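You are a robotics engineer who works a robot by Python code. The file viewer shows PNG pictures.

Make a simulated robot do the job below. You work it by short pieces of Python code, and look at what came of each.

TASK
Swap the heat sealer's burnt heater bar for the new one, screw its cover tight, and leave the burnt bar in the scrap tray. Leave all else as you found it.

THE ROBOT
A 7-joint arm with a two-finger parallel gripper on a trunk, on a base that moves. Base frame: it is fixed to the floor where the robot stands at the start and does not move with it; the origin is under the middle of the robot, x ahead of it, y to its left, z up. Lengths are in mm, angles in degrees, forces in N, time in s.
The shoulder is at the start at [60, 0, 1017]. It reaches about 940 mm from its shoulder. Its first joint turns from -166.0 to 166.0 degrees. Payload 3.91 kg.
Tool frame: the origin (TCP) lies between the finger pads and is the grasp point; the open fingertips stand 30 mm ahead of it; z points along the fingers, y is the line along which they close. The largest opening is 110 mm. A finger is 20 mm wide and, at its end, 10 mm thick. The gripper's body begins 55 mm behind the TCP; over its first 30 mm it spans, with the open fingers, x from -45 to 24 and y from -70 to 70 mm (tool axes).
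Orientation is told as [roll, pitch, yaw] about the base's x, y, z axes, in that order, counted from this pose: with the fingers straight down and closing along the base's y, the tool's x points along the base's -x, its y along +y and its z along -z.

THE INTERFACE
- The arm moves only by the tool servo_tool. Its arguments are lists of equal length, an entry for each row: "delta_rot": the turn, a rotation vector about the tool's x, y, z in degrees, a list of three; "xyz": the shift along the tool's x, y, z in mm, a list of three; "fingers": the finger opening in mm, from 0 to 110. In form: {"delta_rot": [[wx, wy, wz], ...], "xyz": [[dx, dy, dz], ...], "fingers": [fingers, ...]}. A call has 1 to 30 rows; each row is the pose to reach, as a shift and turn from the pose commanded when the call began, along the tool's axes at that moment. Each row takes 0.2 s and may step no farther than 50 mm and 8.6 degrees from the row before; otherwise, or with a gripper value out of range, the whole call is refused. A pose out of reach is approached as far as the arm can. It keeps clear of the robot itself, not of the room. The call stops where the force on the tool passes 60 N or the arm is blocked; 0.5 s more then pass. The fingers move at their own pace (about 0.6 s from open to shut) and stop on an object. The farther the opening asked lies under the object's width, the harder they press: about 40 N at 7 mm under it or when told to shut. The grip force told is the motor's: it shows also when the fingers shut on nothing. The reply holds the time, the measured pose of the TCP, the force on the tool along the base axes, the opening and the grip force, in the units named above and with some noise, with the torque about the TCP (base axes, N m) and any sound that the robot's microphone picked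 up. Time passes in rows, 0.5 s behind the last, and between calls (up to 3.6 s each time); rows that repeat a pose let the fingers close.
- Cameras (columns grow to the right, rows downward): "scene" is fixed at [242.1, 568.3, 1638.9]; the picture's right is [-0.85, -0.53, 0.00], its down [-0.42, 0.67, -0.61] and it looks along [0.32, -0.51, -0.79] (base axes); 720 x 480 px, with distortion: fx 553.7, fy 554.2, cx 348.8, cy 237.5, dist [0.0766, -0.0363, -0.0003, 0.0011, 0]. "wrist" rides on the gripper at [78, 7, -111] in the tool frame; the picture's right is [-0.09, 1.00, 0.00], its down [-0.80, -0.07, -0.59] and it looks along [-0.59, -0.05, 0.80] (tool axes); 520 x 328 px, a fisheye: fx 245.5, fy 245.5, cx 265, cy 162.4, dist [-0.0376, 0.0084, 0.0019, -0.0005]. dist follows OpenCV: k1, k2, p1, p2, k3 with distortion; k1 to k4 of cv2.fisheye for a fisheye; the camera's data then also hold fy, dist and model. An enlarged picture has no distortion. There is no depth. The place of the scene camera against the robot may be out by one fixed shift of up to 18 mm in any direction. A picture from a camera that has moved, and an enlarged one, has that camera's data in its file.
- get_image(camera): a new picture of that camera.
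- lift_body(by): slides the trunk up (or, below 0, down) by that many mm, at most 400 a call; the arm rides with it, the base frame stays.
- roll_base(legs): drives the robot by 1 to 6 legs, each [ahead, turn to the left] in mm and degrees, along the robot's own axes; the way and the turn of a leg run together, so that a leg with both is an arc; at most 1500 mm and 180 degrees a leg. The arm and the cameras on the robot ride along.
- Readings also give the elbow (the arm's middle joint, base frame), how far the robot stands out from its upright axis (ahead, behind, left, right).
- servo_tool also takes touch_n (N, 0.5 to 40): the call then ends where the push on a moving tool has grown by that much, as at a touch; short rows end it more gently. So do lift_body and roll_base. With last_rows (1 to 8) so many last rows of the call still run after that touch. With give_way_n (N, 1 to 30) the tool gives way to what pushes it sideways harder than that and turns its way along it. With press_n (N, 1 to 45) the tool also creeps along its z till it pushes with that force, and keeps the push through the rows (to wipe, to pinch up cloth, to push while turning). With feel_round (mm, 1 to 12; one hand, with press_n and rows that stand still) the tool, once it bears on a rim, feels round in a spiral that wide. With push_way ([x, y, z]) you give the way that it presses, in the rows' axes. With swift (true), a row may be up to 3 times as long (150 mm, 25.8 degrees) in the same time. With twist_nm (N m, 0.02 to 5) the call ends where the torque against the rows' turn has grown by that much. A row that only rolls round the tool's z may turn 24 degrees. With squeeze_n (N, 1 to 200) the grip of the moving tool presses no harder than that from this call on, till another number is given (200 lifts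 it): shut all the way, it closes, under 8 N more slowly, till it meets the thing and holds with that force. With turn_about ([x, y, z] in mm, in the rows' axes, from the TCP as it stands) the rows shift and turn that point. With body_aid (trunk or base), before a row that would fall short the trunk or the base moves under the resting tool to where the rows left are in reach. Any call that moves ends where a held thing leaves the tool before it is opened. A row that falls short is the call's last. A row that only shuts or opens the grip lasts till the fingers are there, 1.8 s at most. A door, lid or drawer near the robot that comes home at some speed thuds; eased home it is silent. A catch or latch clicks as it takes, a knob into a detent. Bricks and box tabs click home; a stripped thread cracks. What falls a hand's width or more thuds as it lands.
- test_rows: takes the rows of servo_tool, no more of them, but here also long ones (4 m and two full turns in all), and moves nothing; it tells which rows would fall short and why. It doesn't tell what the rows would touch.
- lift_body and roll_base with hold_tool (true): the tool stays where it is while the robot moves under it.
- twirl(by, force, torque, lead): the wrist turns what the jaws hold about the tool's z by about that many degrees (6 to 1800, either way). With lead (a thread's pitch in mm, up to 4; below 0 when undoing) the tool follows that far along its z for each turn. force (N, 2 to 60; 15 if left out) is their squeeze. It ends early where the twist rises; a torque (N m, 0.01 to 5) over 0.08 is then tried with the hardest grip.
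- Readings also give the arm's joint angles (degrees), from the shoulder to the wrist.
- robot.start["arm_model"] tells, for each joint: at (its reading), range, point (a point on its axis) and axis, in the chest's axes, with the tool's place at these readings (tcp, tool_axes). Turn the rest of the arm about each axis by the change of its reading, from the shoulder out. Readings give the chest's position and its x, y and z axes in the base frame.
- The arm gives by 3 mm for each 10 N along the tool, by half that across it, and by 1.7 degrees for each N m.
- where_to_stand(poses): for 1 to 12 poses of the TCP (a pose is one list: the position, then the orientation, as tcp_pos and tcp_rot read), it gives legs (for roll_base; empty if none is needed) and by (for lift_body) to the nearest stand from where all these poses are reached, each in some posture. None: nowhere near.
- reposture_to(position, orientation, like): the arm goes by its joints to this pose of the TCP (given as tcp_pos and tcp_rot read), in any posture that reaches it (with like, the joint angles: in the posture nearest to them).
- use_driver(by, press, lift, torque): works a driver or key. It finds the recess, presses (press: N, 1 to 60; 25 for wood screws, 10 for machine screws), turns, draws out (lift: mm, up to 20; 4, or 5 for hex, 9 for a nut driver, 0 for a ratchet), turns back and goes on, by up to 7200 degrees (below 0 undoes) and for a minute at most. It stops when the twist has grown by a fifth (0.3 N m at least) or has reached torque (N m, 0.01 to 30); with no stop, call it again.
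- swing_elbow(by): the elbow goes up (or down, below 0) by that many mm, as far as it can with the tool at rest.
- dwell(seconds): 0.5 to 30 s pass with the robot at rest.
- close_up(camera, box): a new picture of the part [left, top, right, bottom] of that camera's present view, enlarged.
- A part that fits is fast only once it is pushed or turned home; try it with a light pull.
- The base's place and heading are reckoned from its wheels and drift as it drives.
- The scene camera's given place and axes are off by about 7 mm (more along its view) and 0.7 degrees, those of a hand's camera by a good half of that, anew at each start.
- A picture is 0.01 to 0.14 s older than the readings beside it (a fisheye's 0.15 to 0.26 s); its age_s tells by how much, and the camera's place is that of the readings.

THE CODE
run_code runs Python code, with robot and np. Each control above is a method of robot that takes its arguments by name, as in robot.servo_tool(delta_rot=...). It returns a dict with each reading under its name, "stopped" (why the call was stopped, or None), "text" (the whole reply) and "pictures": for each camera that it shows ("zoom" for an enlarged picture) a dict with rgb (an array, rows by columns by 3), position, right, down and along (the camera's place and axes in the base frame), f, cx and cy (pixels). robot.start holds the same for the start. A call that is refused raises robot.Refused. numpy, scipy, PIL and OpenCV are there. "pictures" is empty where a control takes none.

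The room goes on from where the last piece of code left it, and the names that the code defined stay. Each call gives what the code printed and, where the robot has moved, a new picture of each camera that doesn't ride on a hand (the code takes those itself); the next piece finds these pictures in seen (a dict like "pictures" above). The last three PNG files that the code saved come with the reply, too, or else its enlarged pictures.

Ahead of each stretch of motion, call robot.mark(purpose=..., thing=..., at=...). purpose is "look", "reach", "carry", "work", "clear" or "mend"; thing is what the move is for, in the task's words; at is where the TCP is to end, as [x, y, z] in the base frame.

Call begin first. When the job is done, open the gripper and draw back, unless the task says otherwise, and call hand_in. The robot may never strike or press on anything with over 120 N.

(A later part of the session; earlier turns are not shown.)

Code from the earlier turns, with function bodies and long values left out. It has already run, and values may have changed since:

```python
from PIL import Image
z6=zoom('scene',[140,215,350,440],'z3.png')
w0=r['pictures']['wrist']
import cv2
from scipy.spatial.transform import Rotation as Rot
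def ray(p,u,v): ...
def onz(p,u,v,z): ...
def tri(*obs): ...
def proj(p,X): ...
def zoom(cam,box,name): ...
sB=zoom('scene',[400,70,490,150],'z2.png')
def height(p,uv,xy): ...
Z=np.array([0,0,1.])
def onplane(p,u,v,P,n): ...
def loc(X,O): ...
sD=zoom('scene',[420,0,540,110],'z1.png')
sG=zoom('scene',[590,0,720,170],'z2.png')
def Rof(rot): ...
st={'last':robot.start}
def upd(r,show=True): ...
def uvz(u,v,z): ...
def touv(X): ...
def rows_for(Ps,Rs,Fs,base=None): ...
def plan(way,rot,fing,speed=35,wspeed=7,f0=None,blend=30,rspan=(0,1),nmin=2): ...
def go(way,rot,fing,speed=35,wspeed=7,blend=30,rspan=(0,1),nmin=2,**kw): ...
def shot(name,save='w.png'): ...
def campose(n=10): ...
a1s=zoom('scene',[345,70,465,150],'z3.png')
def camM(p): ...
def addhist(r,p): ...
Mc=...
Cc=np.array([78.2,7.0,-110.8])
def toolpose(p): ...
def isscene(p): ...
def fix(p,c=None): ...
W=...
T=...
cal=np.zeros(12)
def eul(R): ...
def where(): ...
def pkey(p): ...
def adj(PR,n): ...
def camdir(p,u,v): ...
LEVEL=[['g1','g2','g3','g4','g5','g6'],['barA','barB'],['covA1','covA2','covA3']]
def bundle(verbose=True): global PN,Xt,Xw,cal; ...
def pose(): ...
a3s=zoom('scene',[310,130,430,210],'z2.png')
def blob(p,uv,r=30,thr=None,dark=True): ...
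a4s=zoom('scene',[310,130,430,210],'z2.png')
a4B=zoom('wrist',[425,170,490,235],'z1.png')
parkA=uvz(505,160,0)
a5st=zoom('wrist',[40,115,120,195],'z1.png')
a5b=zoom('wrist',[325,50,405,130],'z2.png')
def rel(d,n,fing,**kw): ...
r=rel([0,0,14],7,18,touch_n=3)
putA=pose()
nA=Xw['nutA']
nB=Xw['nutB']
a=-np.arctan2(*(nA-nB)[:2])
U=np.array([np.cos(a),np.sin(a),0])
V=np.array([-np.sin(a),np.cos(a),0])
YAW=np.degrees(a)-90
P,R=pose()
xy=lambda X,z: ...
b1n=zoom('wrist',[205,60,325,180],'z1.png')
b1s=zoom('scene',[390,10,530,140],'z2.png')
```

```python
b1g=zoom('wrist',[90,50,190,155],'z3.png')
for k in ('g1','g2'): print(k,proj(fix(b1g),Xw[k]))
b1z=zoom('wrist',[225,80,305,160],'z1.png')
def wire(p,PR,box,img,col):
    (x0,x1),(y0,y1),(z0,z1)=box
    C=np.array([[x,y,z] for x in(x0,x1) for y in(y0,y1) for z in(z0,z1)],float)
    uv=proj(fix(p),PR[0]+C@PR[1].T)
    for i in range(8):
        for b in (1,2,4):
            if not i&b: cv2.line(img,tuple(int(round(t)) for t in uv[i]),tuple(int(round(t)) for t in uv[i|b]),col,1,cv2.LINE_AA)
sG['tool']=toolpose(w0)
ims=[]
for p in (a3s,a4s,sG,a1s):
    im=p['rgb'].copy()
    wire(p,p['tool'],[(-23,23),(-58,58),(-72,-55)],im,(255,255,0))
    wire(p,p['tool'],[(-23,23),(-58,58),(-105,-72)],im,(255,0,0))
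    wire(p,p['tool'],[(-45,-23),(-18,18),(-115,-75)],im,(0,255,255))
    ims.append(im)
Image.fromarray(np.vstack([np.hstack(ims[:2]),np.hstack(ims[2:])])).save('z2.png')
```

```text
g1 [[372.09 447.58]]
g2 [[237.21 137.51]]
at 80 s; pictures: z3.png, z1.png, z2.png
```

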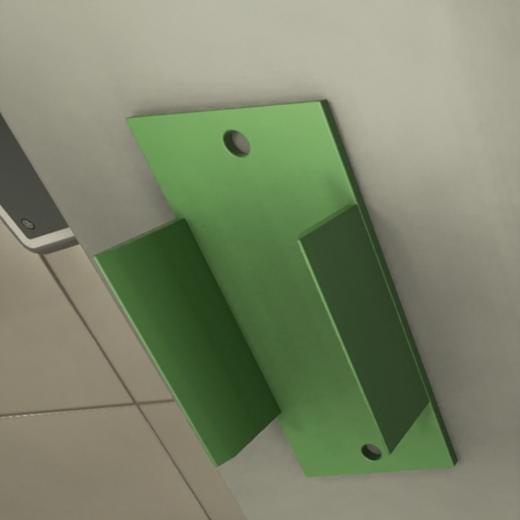

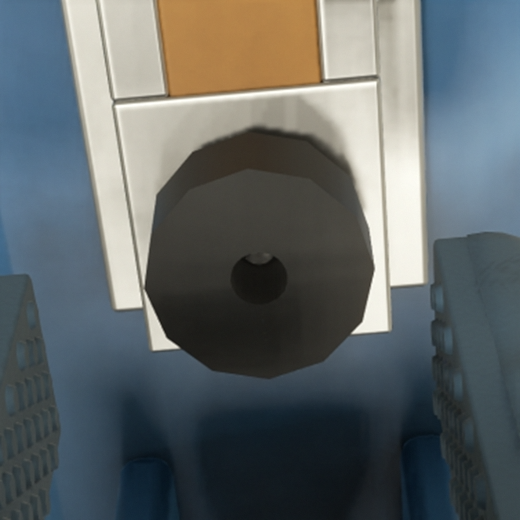

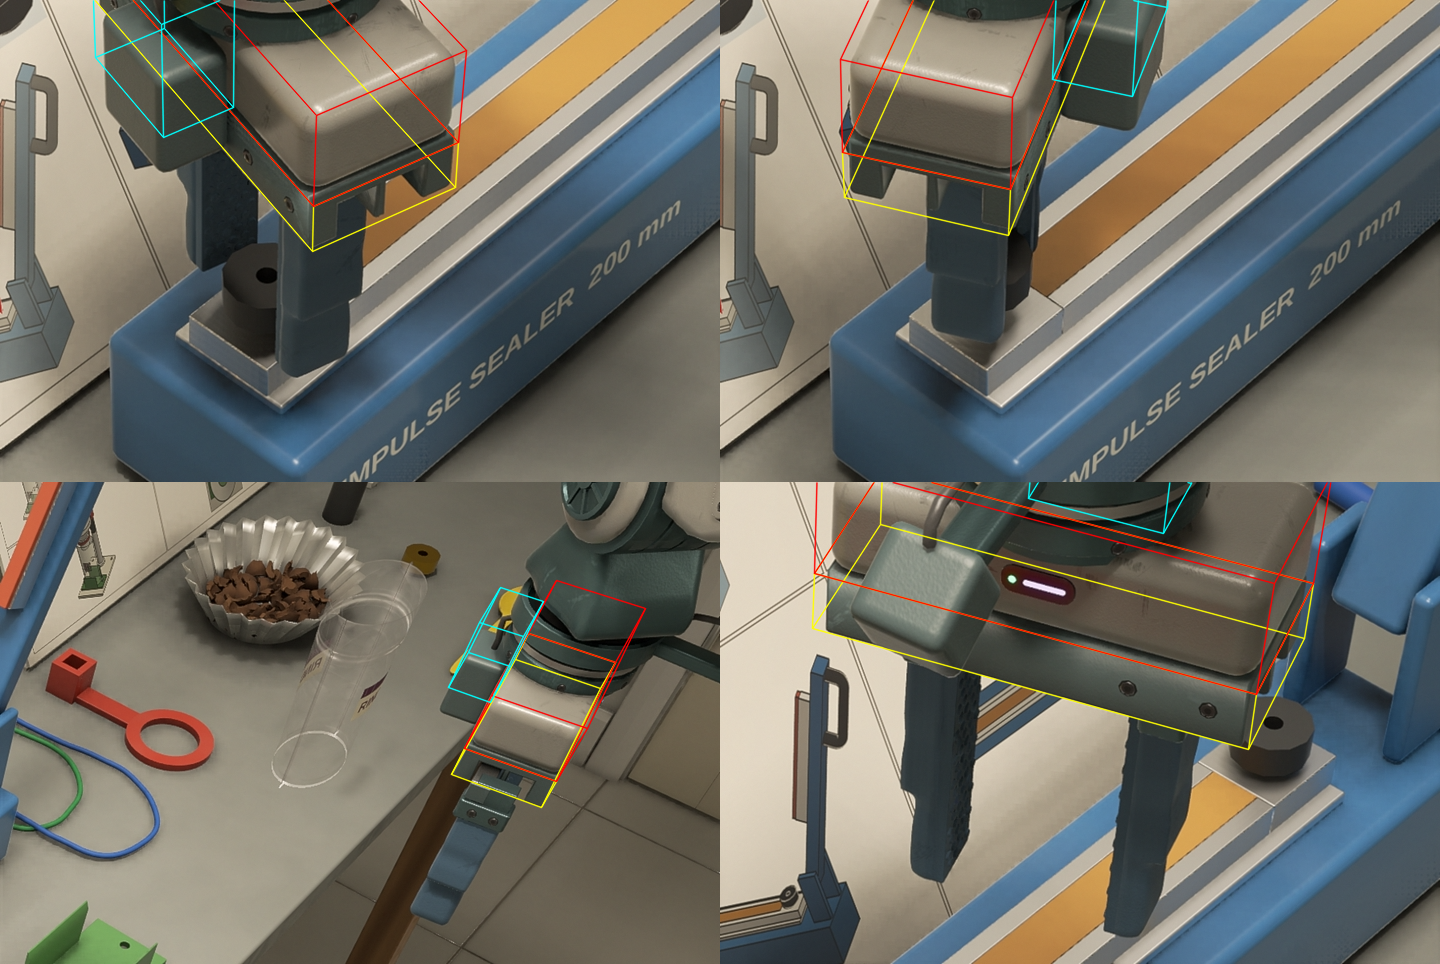

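```python
W['g1'].append((b1g,371,451.5)); W['g2'].append((b1g,236.5,143)); W['nutB']+= [(b1z,259,278.5)]
W['covB1']=[(b1z,151,351),(sB,377,273)]; W['covB3']=[(b1z,113,101),(sB,313,323),(a4B,80,227)]; W['covB4']=[(b1z,379,77),(sB,238,280),(a4B,176,153)]
LEVEL[2]+=['covB1','covB3','covB4']
T['s1'][2].append((b1s,324.5,234.5)); T['s2'][2].append((b1s,361,254))
bundle()
nA=Xw['nutA'];nB=Xw['nutB'];print(nA,nB,np.linalg.norm(nA-nB))
P,R=where(); print('nut in tool',R.T@(nB-P))
go([xy(nB,929.5)],[0,0,YAW-45],36,speed=15,wspeed=8.4)
P,R=where()
b2z=zoom('wrist',[215,75,315,175],'z1.png')
print(proj(fix(b2z),nB))
```

```text
g1 [ 391.63 -269.6   822.9 ] [ 430.75 -201.29  822.9 ] [0.08 0.02 0.03]
g2 [ 410.74 -165.27  822.95] [432.38 -95.23 822.95] [0.08 0.2  0.27 0.18]
g3 [ 384.14 -151.37  822.66] [403.85 -85.92 822.66] [0.42 0.23 0.03]
g4 [ 361.69 -273.16  822.87] [ 401.81 -209.74  822.87] [0.06 0.03]
g5 [ 418.11 -283.38  822.93] [ 459.13 -210.51  822.93] [0.17 0.07]
g6 [ 440.95 -161.54  822.86] [461.56 -86.57 822.86] [0.23 0.08 0.17]
barA [454.45  76.16 840.  ] [435.66 150.1  840.  ] [0.17 0.01 0.12 0.06 0.05]
barB [397.34 -88.35 839.96] [406.47 -21.58 839.96] [0.   0.02 0.04]
nutA [590.92  -1.01 912.23] [582.99  96.5  912.23] [0.14 0.25 0.06]
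covA1 [578.25  17.88 896.76] [567.37 113.04 896.76] [0.07 0.17 0.07 0.05]
covA2 [609.14  12.96 896.75] [598.65 113.29 896.75] [0.23 0.25 0.03]
covA3 [572.74 -15.19 896.97] [567.4   79.52 896.97] [0.27 0.14 0.04 0.07 0.  ]
plA1 [572.55  18.69 883.92] [561.62 112.91 883.92] [0.13 0.02 0.08]
covA4 [603.6  -20.34 896.99] [598.68  79.53 896.99] [0.11 0.11 0.29]
nutA1 [591.08  -1.34 912.92] [583.2   96.21 912.92] [0.   0.01]
nutB [ 551.4  -238.52  912.01] [ 583.2  -144.27  912.01] [0.1  0.17 0.07]
covB1 [ 533.15 -252.35  896.83] [ 567.48 -160.92  896.83] [0.04 0.09]
covB3 [ 538.84 -218.95  897.02] [ 567.58 -127.04  897.02] [0.15 0.32 0.04]
covB4 [ 569.68 -224.21  896.77] [ 598.87 -127.15  896.77] [0.11 0.19 0.12]
tL+ [  9.73 -55.38  29.79] [0.08]
tL- [ -9.62 -55.36  29.8 ] [0.07]
tR+ [ 9.76 55.22 30.29] [0.08]
tR- [-9.54 55.28 30.2 ] [0.07]
s1 [ 22.32 -25.39 -62.77] [0.04 0.08 0.24 0.25]
s2 [ 22.39 -46.42 -62.91] [0.02 0.18 0.07 0.31]
cost 21.330946746355867 cal [  0.01   1.42  -0.91   0.09   0.22   0.05 -12.94   3.2   -1.57  -0.67
  -0.5   -1.02] 
sd [0.36 0.35 0.55 0.12 0.09 0.09 2.9  1.46 2.38 0.12 0.15 0.1 ]
[[ 0.01  0.11  0.14  0.08 -0.03 -0.05]
 [-0.05  0.33 -0.01  0.16 -0.13 -0.01]
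 [-0.66 -0.05  0.02 -0.1   0.2   0.08]
 [ 0.47  0.08 -0.28 -0.05 -0.01 -0.04]
 [ 0.   -0.33 -0.36 -0.01 -0.01 -0.02]
 [ 0.13 -0.    0.35 -0.04 -0.02  0.06]
 [ 0.12 -0.13  0.15 -0.04 -0.    0.03]]
[590.92  -1.01 912.23] [ 551.4  -238.52  912.01] 240.77440008946465
tcp [ 549.68 -236.71  959.92] uv [ 581.2  -142.77  959.92] rot [  0.15   0.44 -99.61]
nut in tool [-1.87  1.88 47.9 ]
t 82.1 pos [551.9, -239.3, 927.5] rot [-0.1, -0.3, -144.7] F [-0.6, 0.4, 0.0] T [0.01, -0.03, -0.01] open 36.2 grip 0.0 stop None {}
tcp [ 551.98 -238.82  928.55] uv [ 583.82 -144.47  928.55] rot [  -0.08   -0.29 -144.6 ]
[[242.57 354.38]]
at 82 s; pictures: scene, z1.png
```

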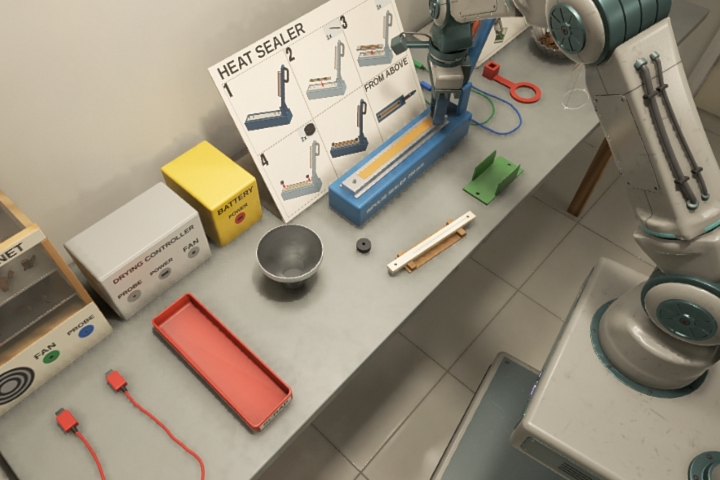

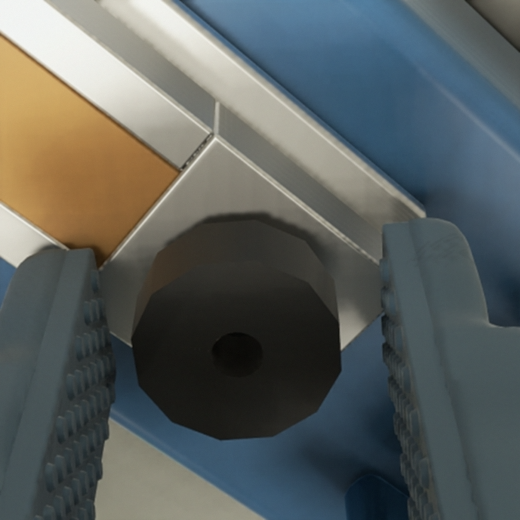

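```python
robot.mark(purpose='work',thing='rear thumb nut of the cover',at=[nB[0],nB[1],935])
def rows(L,**kw):
    return upd(robot.servo_tool(xyz=[[float(x) for x in l[0]] for l in L],delta_rot=[[0,0,float(l[1])] for l in L],fingers=[float(l[2]) for l in L],**kw))
L=[([0,-.5,0],0,10)]*3+[([0,-.5,a/360],a,10) for a in (-6,-18,-36,-56,-76,-90)]
r=rows(L,squeeze_n=200); print(r['text']); where()
b3z=zoom('wrist',[215,75,315,175],'z1.png')
b3s=zoom('scene',[390,10,530,140],'z2.png')
```

```text
t 84.6 pos [551.6, -238.8, 927.6] rot [-0.2, -0.2, -54.5] F [-0.5, -0.4, 0.0] T [0.05, 0.0, -0.03] open 26.0 grip 39.9 stop None {}
time_s: 84.6
tcp_pos: [551.6, -238.8, 927.6]
tcp_rot: [-0.2, -0.2, -54.5]
force: [-0.5, -0.4, 0.0]
wrist_torque: [0.05, 0.0, -0.03]
opening: 26.0
grip_force: 39.9
joint angles: [20.9, 33.8, -6.9, 93.0, 4.4, 53.3, 25.3]
elbow: [284.4, -90.6, 1311.9]
joints allow a turn about the tool's z of: [190.0, -240.0]
trunk travel left (down, up): [-462.0, 148.0]
robot x, y, heading: [-2.6, -0.4, -0.1]
stands out: [611.0, 250.0, 258.0, 292.0]
chest position: [0.2, 0.6, 1016.9]
chest axes: [[1.0, 0.0001, 0.0], [-0.0001, 1.0, 0.0], [0.0, 0.0, 1.0]]
tcp [ 551.27 -239.07  929.01] uv [ 583.16 -144.84  929.01] rot [ -0.22  -0.28 -54.5 ]
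at 85 s; pictures: scene, z1.png, z2.png
```

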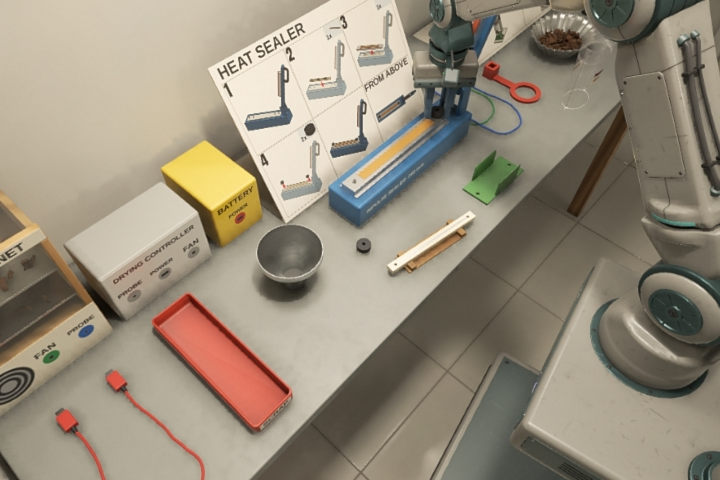

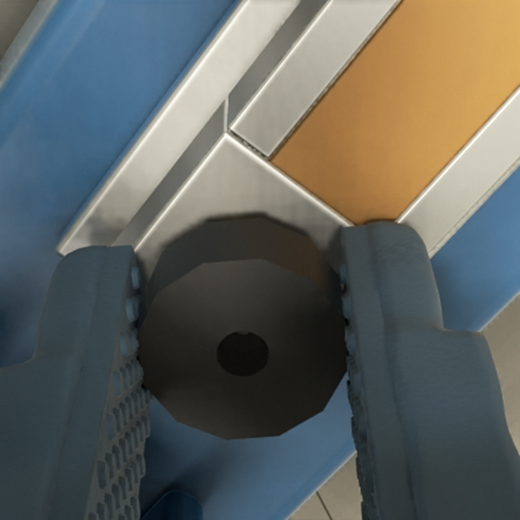

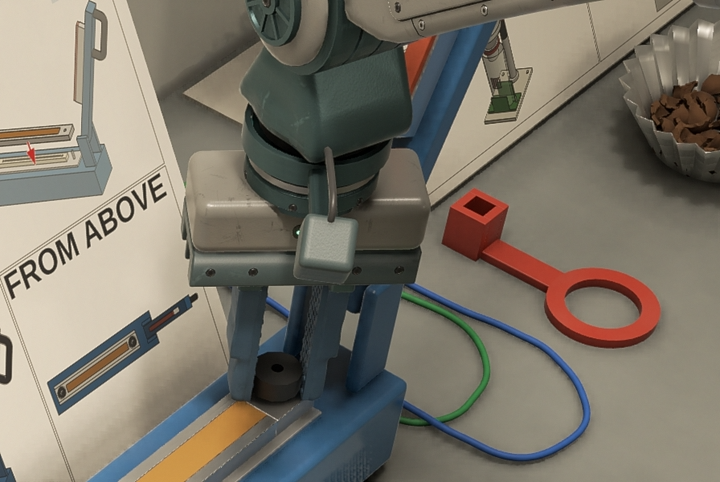

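```python
def cycle(z0,sgn=-1,close=10):
    # starts at the end of a stroke; sgn -1 undoes
    L=[([0,0,z0],0,35)]+[([0,0,z0],-sgn*a,35) for a in (21,45,69,90,90)]+[([0,0,z0],-sgn*90,close)]
    L+=[([0,0,z0+sgn*a/360],-sgn*(90-a),close) for a in (21,45,69,90)]
    return L
turned=90
for i in range(6):
    L=cycle(0); L+= [L[-1]]+cycle(-.25)
    r=rows(L); turned+=180
    if r['stopped'] or np.linalg.norm(r['force'])>8 or abs(r['opening']-26)>2.5: break
print(turned,r['joint angles']); where()
b3z=zoom('wrist',[215,75,315,175],'z1.png')
b4s=zoom('scene',[390,10,530,140],'z2.png')
print(blob(b1s,(277,368),10),blob(b3s,(277,368),10),blob(b4s,(277,363),10),proj(fix(b4s),[nB,nB+Z*3.25]))
```

```text
t 91.1 pos [551.8, -239.3, 927.7] rot [0.1, -0.4, -54.7] F [0.8, -3.1, 0.4] T [0.14, -0.27, 0.0] open 26.0 grip 40.1 stop None {}
t 97.5 pos [551.1, -238.4, 930.8] rot [0.0, -0.4, -54.7] F [1.4, -1.3, 0.4] T [0.0, -0.33, 0.0] open 26.0 grip 40.3 stop None {}
t 104.0 pos [551.1, -238.4, 931.1] rot [0.1, -0.4, -54.5] F [2.9, -0.6, 0.2] T [0.0, -0.28, -0.03] open 25.9 grip 39.8 stop None {}
t 110.5 pos [552.2, -239.0, 930.1] rot [0.1, -0.5, -54.5] F [3.2, -2.6, -0.7] T [0.0, -0.01, -0.04] open 25.9 grip 40.0 stop None {}
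t 117.2 pos [551.8, -238.6, 931.2] rot [0.0, -0.4, -54.4] F [3.2, -0.8, 0.0] T [-0.02, -0.16, -0.01] open 25.9 grip 40.1 stop None {}
t 123.8 pos [551.4, -238.0, 932.0] rot [0.1, -0.4, -54.6] F [-0.3, 0.3, 2.3] T [0.09, -0.02, -0.02] open 25.9 grip 39.5 stop None {}
1170 [22.3, 33.4, -4.9, 92.9, 3.1, 53.5, 26.4]
tcp [ 551.7  -238.29  932.89] uv [ 583.46 -143.99  932.89] rot [  0.07  -0.45 -54.57]
(array([277.02, 367.8 ]), np.int64(92)) (array([276.62, 367.27]), np.int64(91)) (array([277.3, 362.8]), np.int64(86)) [[277.13 368.08]
 [277.94 363.22]]
at 124 s; pictures: scene, z1.png, z2.png
```

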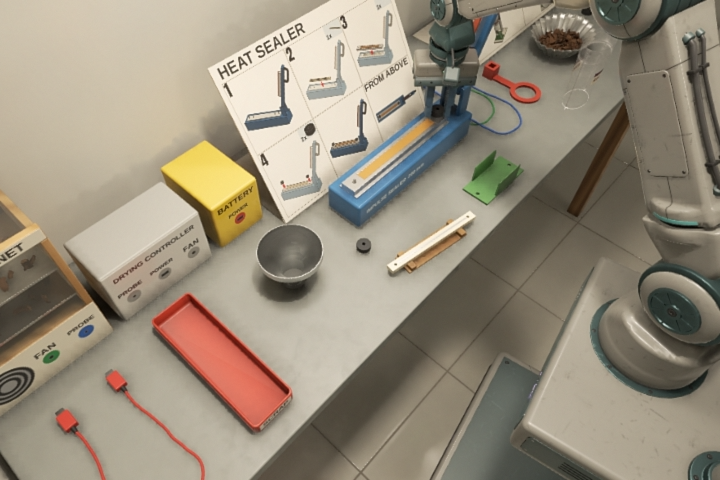

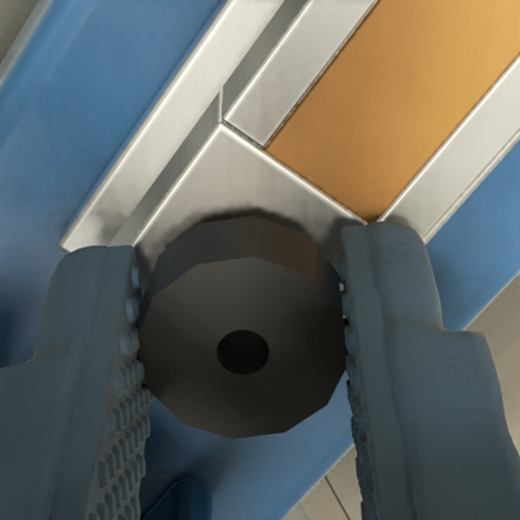

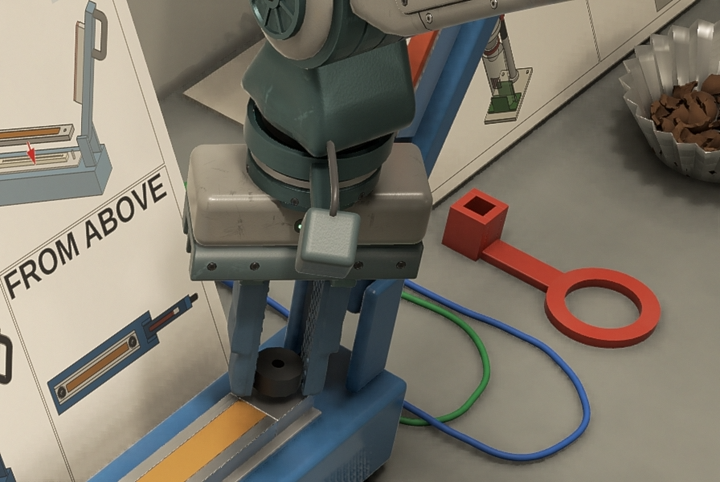

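```python
def pullcycle(down,pull=1.6):
    L=[([0,0,0],0,35)]+[([0,0,down*a/90],a,35) for a in (21,45,69,90,90)]+[([0,0,down],90,10)]
    L+=[([0,0,down-(.25+pull)*a/90],90-a,10) for a in (21,45,69,90,90,90,90)]
    return L
down=0
for i in range(6):
    r=rows(pullcycle(down)); turned+=90; down=1.6
    s=zoom('scene',[390,10,530,140],'z2.png')
    print(turned,r.get('mean force'),blob(s,(277.5,368-turned/360*1.5),10))
    if r['stopped'] or r['mean force'][2]>-1.8: break
where()
b3z=zoom('wrist',[215,75,315,175],'z1.png')
```

```text
t 127.5 pos [550.9, -238.6, 931.7] rot [-0.1, -0.2, -54.7] F [2.5, -2.2, -3.2] T [0.02, -0.26, -0.03] open 25.9 grip 40.2 stop None {}
1260 [2.52, -2.12, -3.3] (array([277.3 , 362.45]), np.int64(89))
t 131.9 pos [551.0, -238.7, 932.0] rot [-0.1, -0.1, -54.7] F [-0.2, -2.3, -2.6] T [-0.02, -0.22, 0.03] open 25.9 grip 39.9 stop None {}
1350 [1.01, -1.9, -2.8] (array([277.35, 362.06]), np.int64(89))
t 135.8 pos [550.1, -237.3, 934.4] rot [-0.3, -0.5, -54.8] F [1.5, 0.0, 1.1] T [0.03, -0.05, -0.02] open 25.9 grip 40.4 stop None {}
1440 [1.3, 0.09, 0.29] (array([279.66, 358.86]), np.int64(101))
tcp [ 550.08 -237.15  934.8 ] uv [ 581.67 -143.14  934.8 ] rot [ -0.33  -0.45 -54.74]
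at 136 s; pictures: scene, z2.png, z1.png
```

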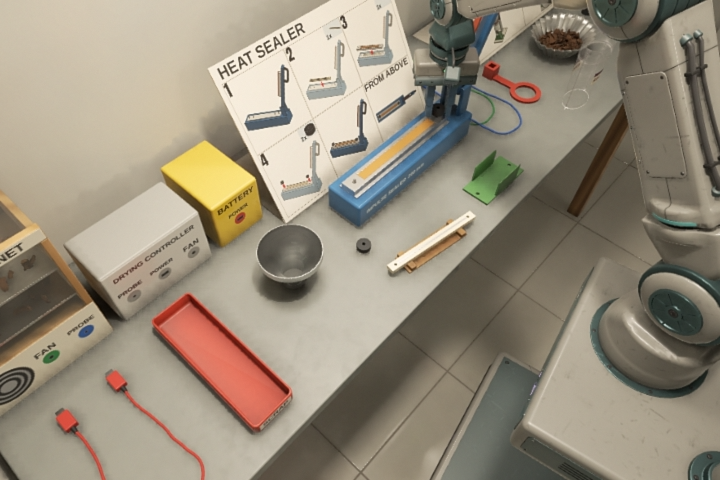

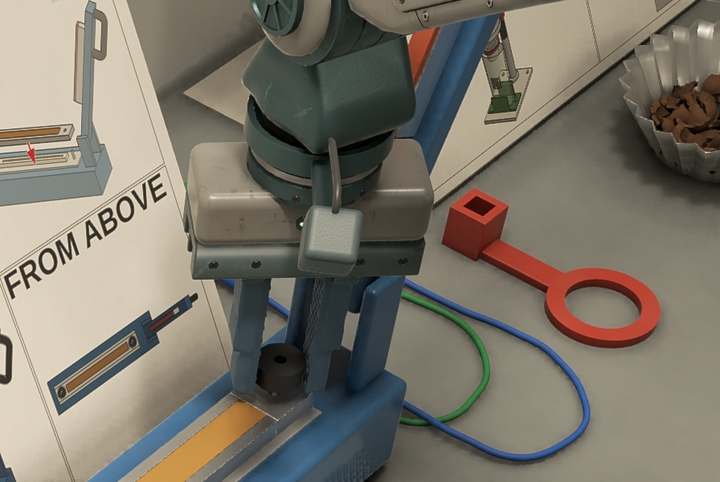

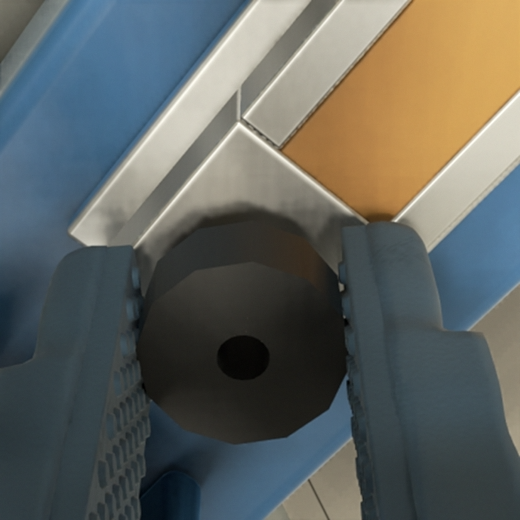

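```python
offB=pose()
fb=onz(fix(z6),463,140,819); print('funnel',touv(fb),height(fix(z6),(455,78),fb))
parkB=uvz(475,198,0)
robot.mark(purpose='carry',thing='rear thumb nut of the cover',at=list(parkB+851*Z))
P,R=pose()
go([xy(P,965),xy(parkB-20*V,950),xy(parkB,900),xy(parkB,858)],[0,0,YAW],10,speed=35,wspeed=8,blend=30,rspan=(0.05,0.8))
where()
r=rel([0,0,11],6,10,touch_n=3); putB=where(); shot('b5')
b5z=zoom('wrist',[215,75,315,175],'z1.png')
s5=zoom('scene',[325,90,475,200],'z2.png')
```

```text
funnel [552.63 284.69 819.  ] [591.61 189.21 905.33]
t 139.5 pos [501.8, 115.1, 858.5] rot [-0.4, 0.4, -99.4] F [0.3, 0.5, 0.0] T [-0.06, -0.01, 0.02] open 25.9 grip 40.0 stop None {}
tcp [502.03 115.41 859.88] uv [476.11 196.66 859.88] rot [ -0.33   0.34 -99.3 ]
t 141.2 pos [500.4, 116.2, 849.4] rot [-0.4, 0.4, -99.4] F [-0.2, 0.5, 0.3] T [-0.02, -0.02, -0.02] open 25.9 grip 40.1 stop stopped in row 6: the force on the tool changed by as much as was asked; the commanded pose now lies on the row's line, as far along as the tool got {}
tcp [500.28 116.12 850.34] uv [474.26 197.07 850.34] rot [ -0.32   0.36 -99.33]
at 141 s; pictures: scene, w.png, z1.png, z2.png
```

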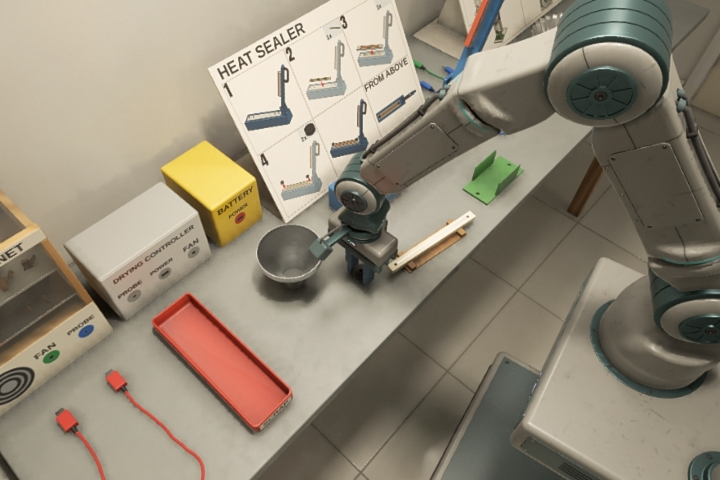

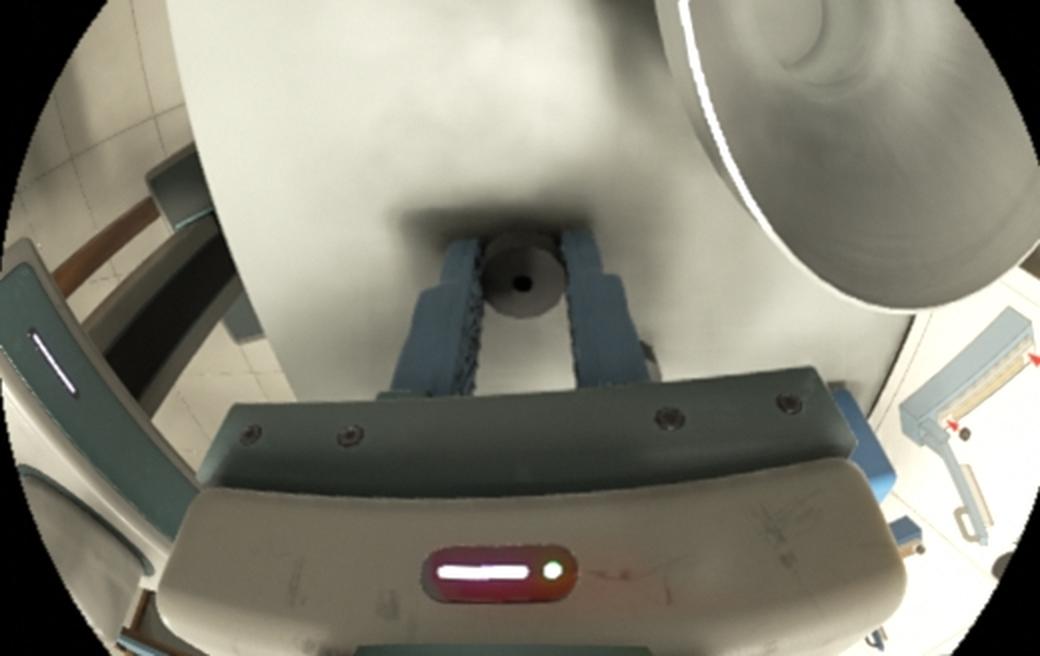

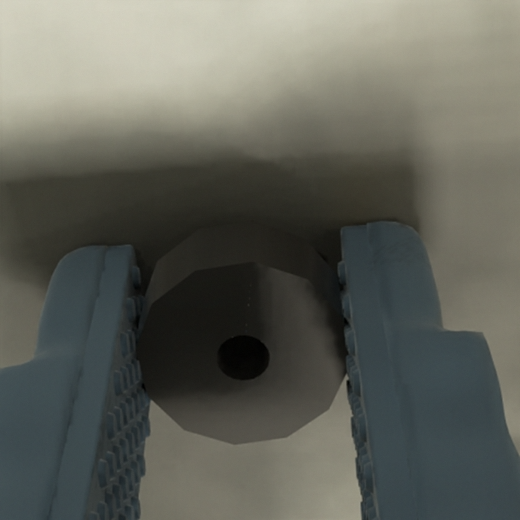

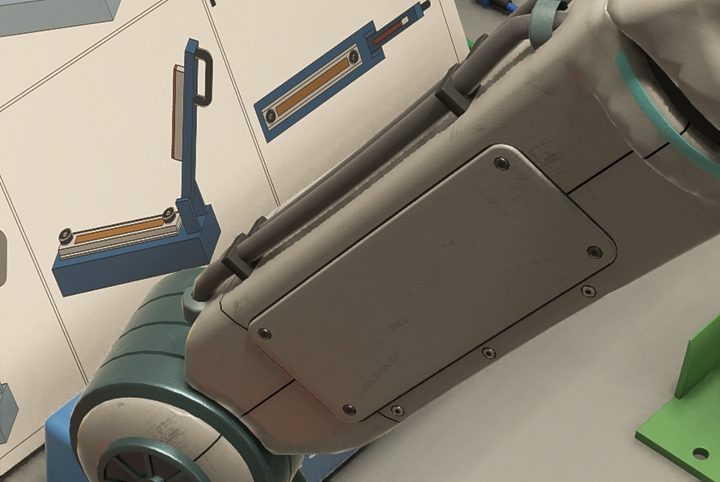

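```python
robot.mark(purpose='clear',thing='rear thumb nut of the cover',at=list(putB[0]))
rel([0,0,0],1,46)
uS=(touv(nA)[0]+touv(nB)[0])/2
gC=uvz(uS,20,0)
robot.mark(purpose='reach',thing='cover',at=list(gC+916.5*Z))
P,R=pose()
go([xy(P,965),xy(gC,965),xy(gC,938)],[0,0,YAW],46,speed=35,blend=45)
where(); shot('c1')
c1z=zoom('wrist',[200,0,300,100],'z1.png')
c1s=zoom('scene',[325,90,475,200],'z2.png')
```

```text
t 142.1 pos [500.3, 116.4, 849.4] rot [-0.4, 0.4, -99.4] F [0.3, 0.2, -0.3] T [-0.02, 0.0, 0.0] open 45.4 grip 0.0 stop None {}
t 145.0 pos [579.8, -75.1, 936.3] rot [0.2, 0.1, -99.3] F [-0.2, 0.1, -0.8] T [0.06, 0.0, -0.01] open 45.4 grip 0.1 stop None {}
tcp [579.29 -74.41 937.45] uv [583.62  22.19 937.45] rot [  0.15   0.05 -99.26]
at 145 s; pictures: scene, w.png, z1.png, z2.png
```

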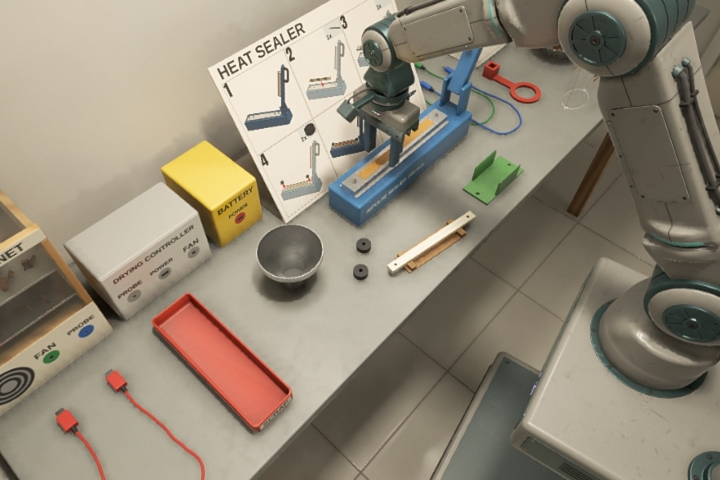

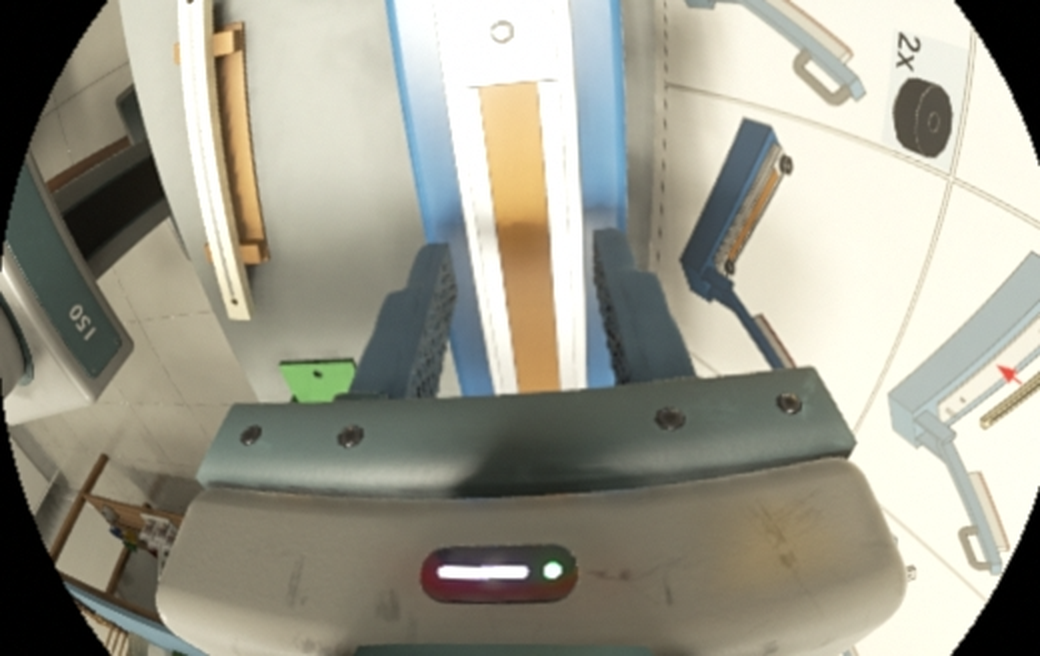

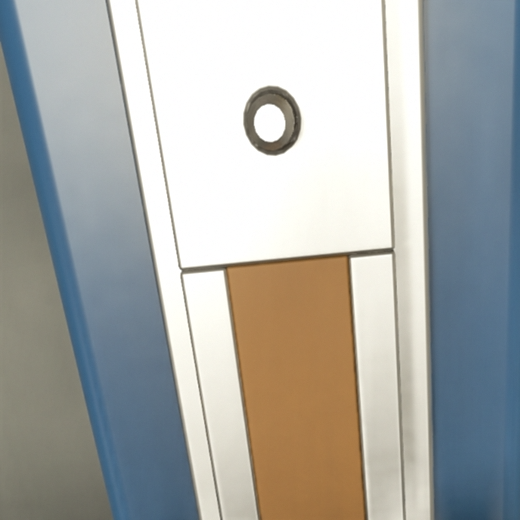

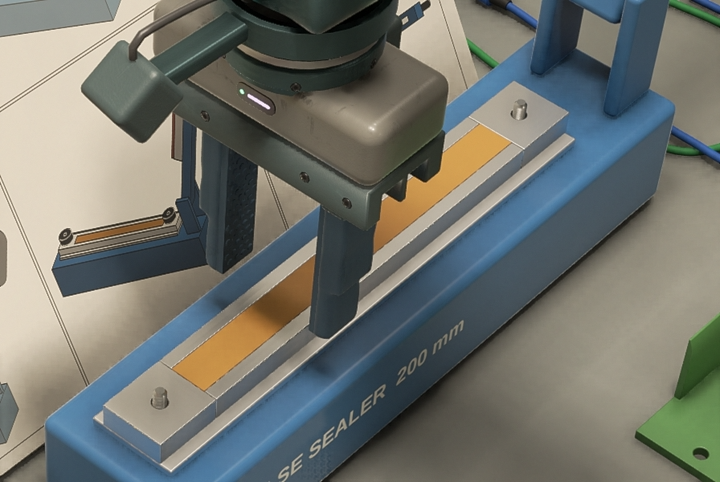

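```python
BOXA=[315,150,405,210];BOXB=[390,88,480,148]
refA=zoom('scene',BOXA,'z1.png'); refB=zoom('scene',BOXB,'z2.png')
P,R=toolpose(c1z)
for nm,uv,z in [('stud',(269.5,123),904),('hole',(272.5,120.5),897),('c3',(181,270),897),('c4',(393,250),897),('e1',(221,519),897),('e2',(403,519),897)]:
    X=onz(fix(c1z),*uv,z); print(nm,touv(X),R.T@(X-P))
go([xy(gC+1*V,916.8)],[0,0,YAW],46,speed=12)
where()
c2z=zoom('wrist',[200,0,300,100],'z3.png')
```

```text
stud [583.1   97.18 904.  ] [74.38  0.4  34.59]
hole [583.17  97.23 897.  ] [74.44  0.45 41.59]
c3 [567.5  80.3 897. ] [ 57.58 -15.29  41.56]
c4 [598.85  80.3  897.  ] [57.43 16.05 41.62]
e1 [567.51  41.85 897.  ] [ 19.13 -15.47  41.56]
e2 [598.78  39.2  897.  ] [16.33 15.78 41.62]
t 146.1 pos [577.8, -77.6, 918.3] rot [0.1, 0.0, -99.8] F [0.6, -0.2, -0.1] T [0.01, 0.02, 0.03] open 45.4 grip 0.1 stop None {}
tcp [577.51 -77.13 919.2 ] uv [582.32  19.21 919.2 ] rot [  0.1   -0.04 -99.78]
at 146 s; pictures: scene, z1.png, z2.png, z3.png
```

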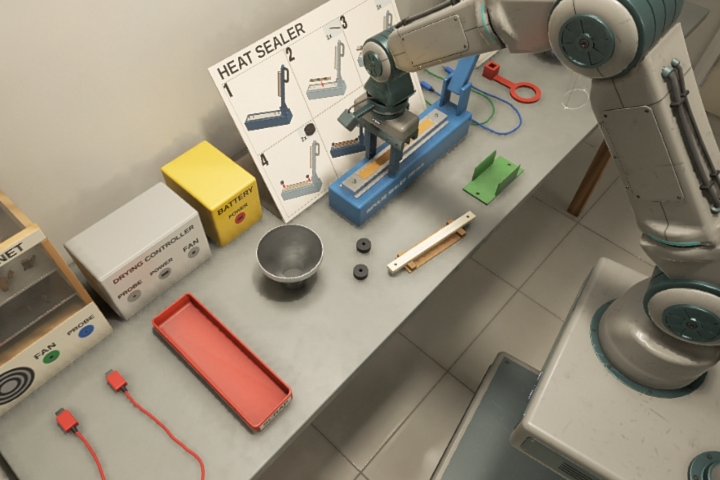

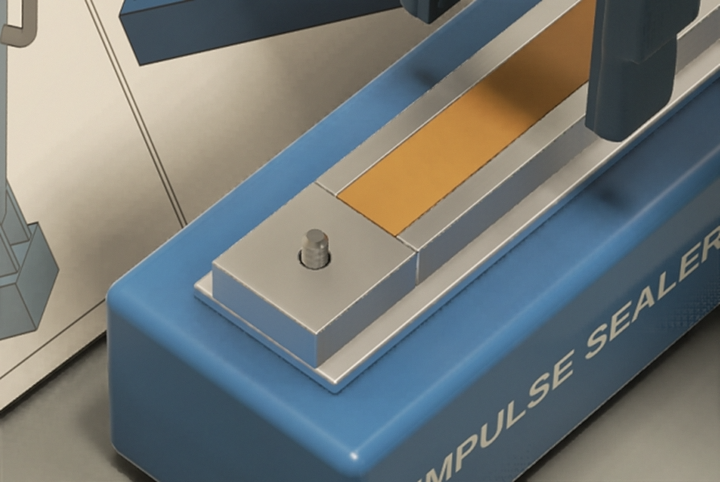

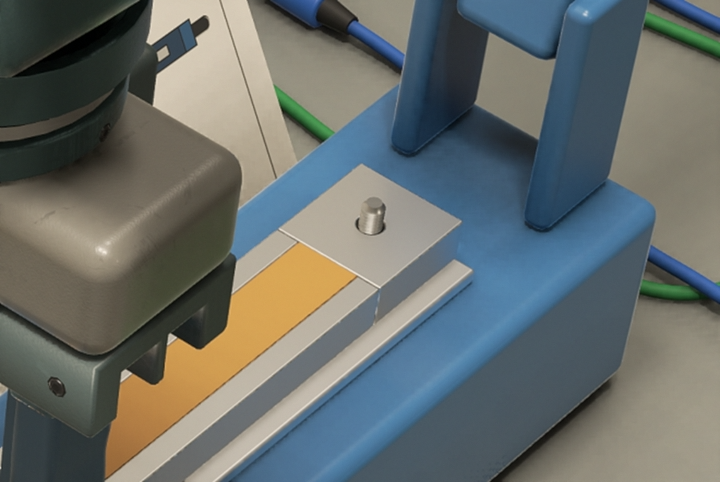

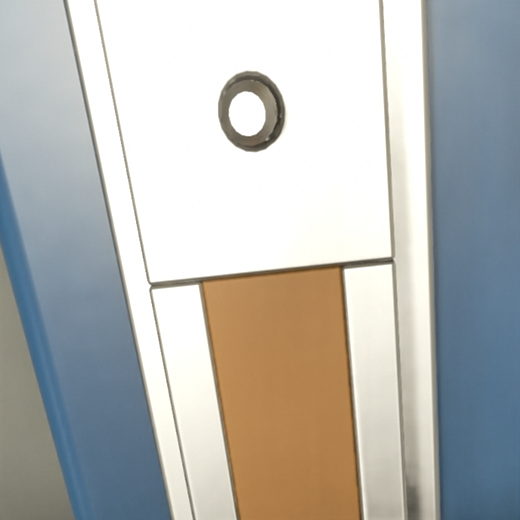

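```python
def tpt(p,u,v,zt):
    Mw=Mc@Rot.from_rotvec(cal[3:6],degrees=True).as_matrix();Cw=Cc+cal[:3]
    d=Mw@camdir(p,u,v); return Cw+d*(zt-Cw[2])/d[2]
def tproj(p,Y):
    P,R=toolpose(p); return proj(fix(p),P+np.atleast_2d(Y)@R.T)
def depth_by(p,a,b,L):
    l=np.linalg.norm(tpt(p,*a,20)-tpt(p,*b,20)); cz=(Cc+cal[:3])[2]; return cz+(20-cz)*L/l
zt=depth_by(c2z,(150,285),(393,259),31.33); print(zt)
for nm,uv in [('hole',(252,111.5)),('c3',(150,285)),('c4',(393,259)),('e1',(189,519)),('e2',(405,519))]: print(nm,tpt(c2z,*uv,zt))
print(tri((fix(refA),315.5,235),(fix(c1z),269.5,123),(fix(a5st),267,291)))
print(touv(onz(fix(refA),315.5,235,904.5)),touv(onz(fix(refB),373.5,202.5,904.5)))
```

```text
20.738462596187844
hole [76.02 -0.75 20.74]
c3 [ 59.03 -16.37  20.74]
c4 [59.25 14.96 20.74]
e1 [ 27.58 -16.98  20.74]
e2 [24.73 15.07 20.74]
(array([590.9 ,  -0.94, 903.78]), [0.44, 0.62, 0.35])
[582.67  96.52 904.5 ] [ 582.81 -143.35  904.5 ]
at 146 s; pictures: none, as the robot has not moved
```

```python
r=rows([([0,-.9,.7],.3,10)]*3); where()
c3z=zoom('wrist',[200,0,300,100],'z3.png'); gripC=pose()
robot.mark(purpose='carry',thing='cover',at=list(uvz(510,20,853)))
L=[([0,0,-z],0,10) for z in (2,6,11,17,24,30,34)]
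r=rows(L); where(); shot('c4')
c4z=zoom('wrist',[200,0,300,100],'z1.png')
c4s=zoom('scene',[325,80,475,200],'z2.png')
c4A=zoom('scene',BOXA,'c4A.jpg'); c4B=zoom('scene',BOXB,'c4B.jpg')
```

```text
t 146.8 pos [577.4, -77.9, 918.1] rot [0.1, 0.0, -99.8] F [-0.3, 0.2, 0.5] T [-0.23, 0.09, 0.15] open 31.4 grip 39.7 stop None {}
tcp [577.13 -77.42 918.94] uv [582.    18.87 918.94] rot [  0.11  -0.04 -99.81]
t 148.5 pos [575.7, -78.2, 952.1] rot [0.1, 0.1, -100.3] F [-0.5, -0.8, -1.1] T [0.04, -0.06, -0.02] open 31.4 grip 39.8 stop None {}
tcp [575.84 -77.35 953.02] uv [580.71  18.72 953.02] rot [   0.11    0.03 -100.28]
at 149 s; pictures: scene, w.png, z1.png, z2.png
```

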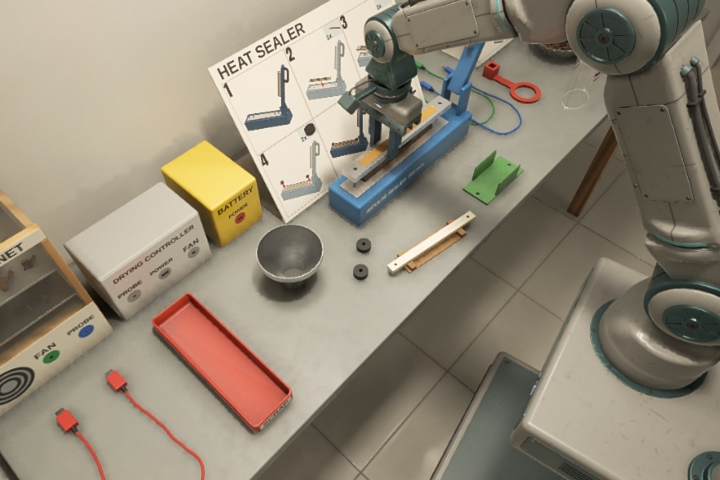

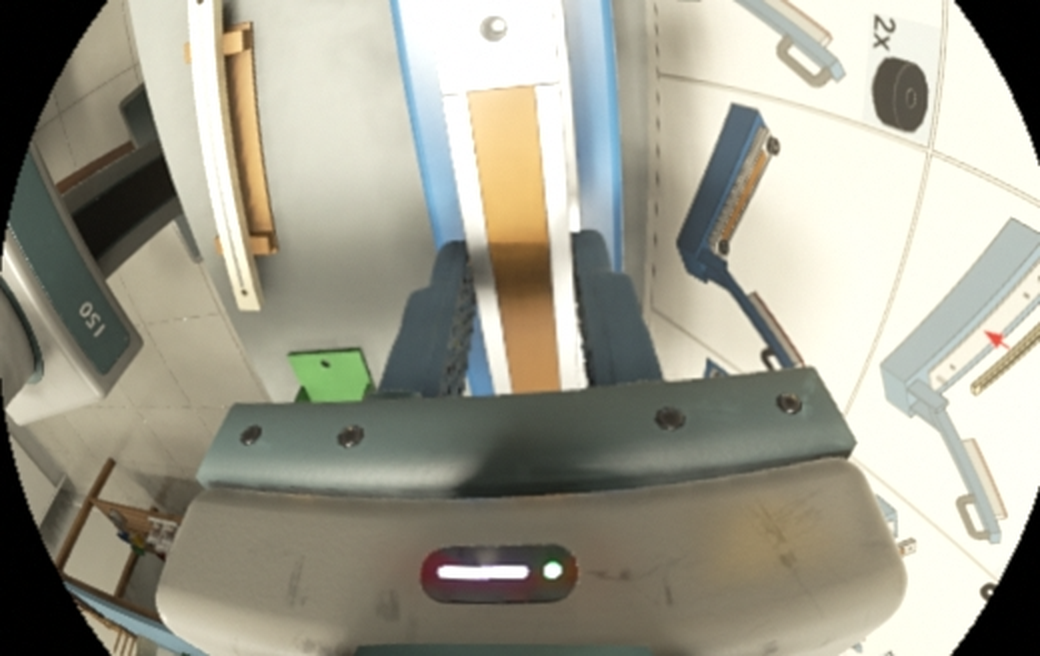

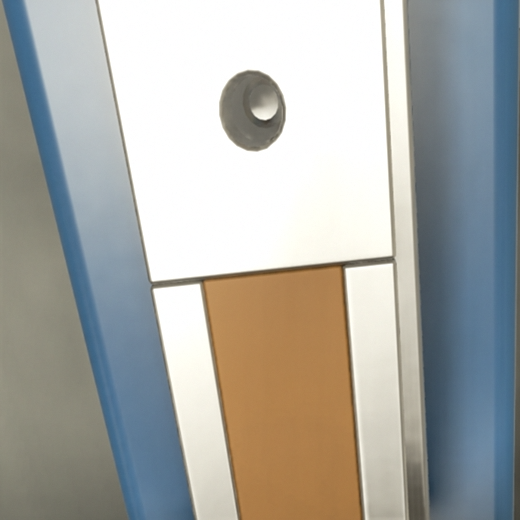

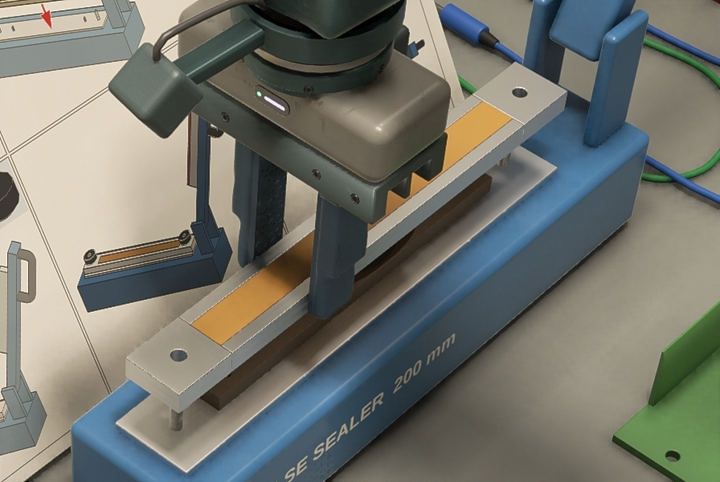

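```python
parkC=uvz(493,19,0)
robot.mark(purpose='carry',thing='cover',at=list(parkC+853*Z))
go([xy(parkC,955),xy(parkC,861)],[0,0,YAW],10,speed=28,blend=25)
where()
r=rel([0,0,12],6,10,touch_n=3); putC=where(); shot('c5')
c5z=zoom('wrist',[200,0,300,100],'z1.png')
c5s=zoom('scene',[325,90,505,270],'z2.png')
```

```text
t 150.6 pos [489.8, -64.0, 858.7] rot [-0.5, -0.1, -99.2] F [-0.1, -0.1, -1.5] T [0.07, -0.01, -0.02] open 31.4 grip 39.9 stop None {}
tcp [490.08 -64.18 859.4 ] uv [493.96  17.57 859.4 ] rot [ -0.44  -0.11 -99.22]
t 152.3 pos [490.9, -62.3, 851.4] rot [-0.4, -0.1, -99.1] F [0.1, -0.6, 0.1] T [0.16, -0.04, -0.03] open 31.4 grip 39.9 stop stopped in row 6: the force on the tool changed by as much as was asked; the commanded pose now lies on the row's line, as far along as the tool got {}
tcp [490.92 -62.7  851.7 ] uv [494.53  19.16 851.7 ] rot [ -0.33  -0.07 -99.12]
at 152 s; pictures: scene, w.png, z1.png, z2.png
```

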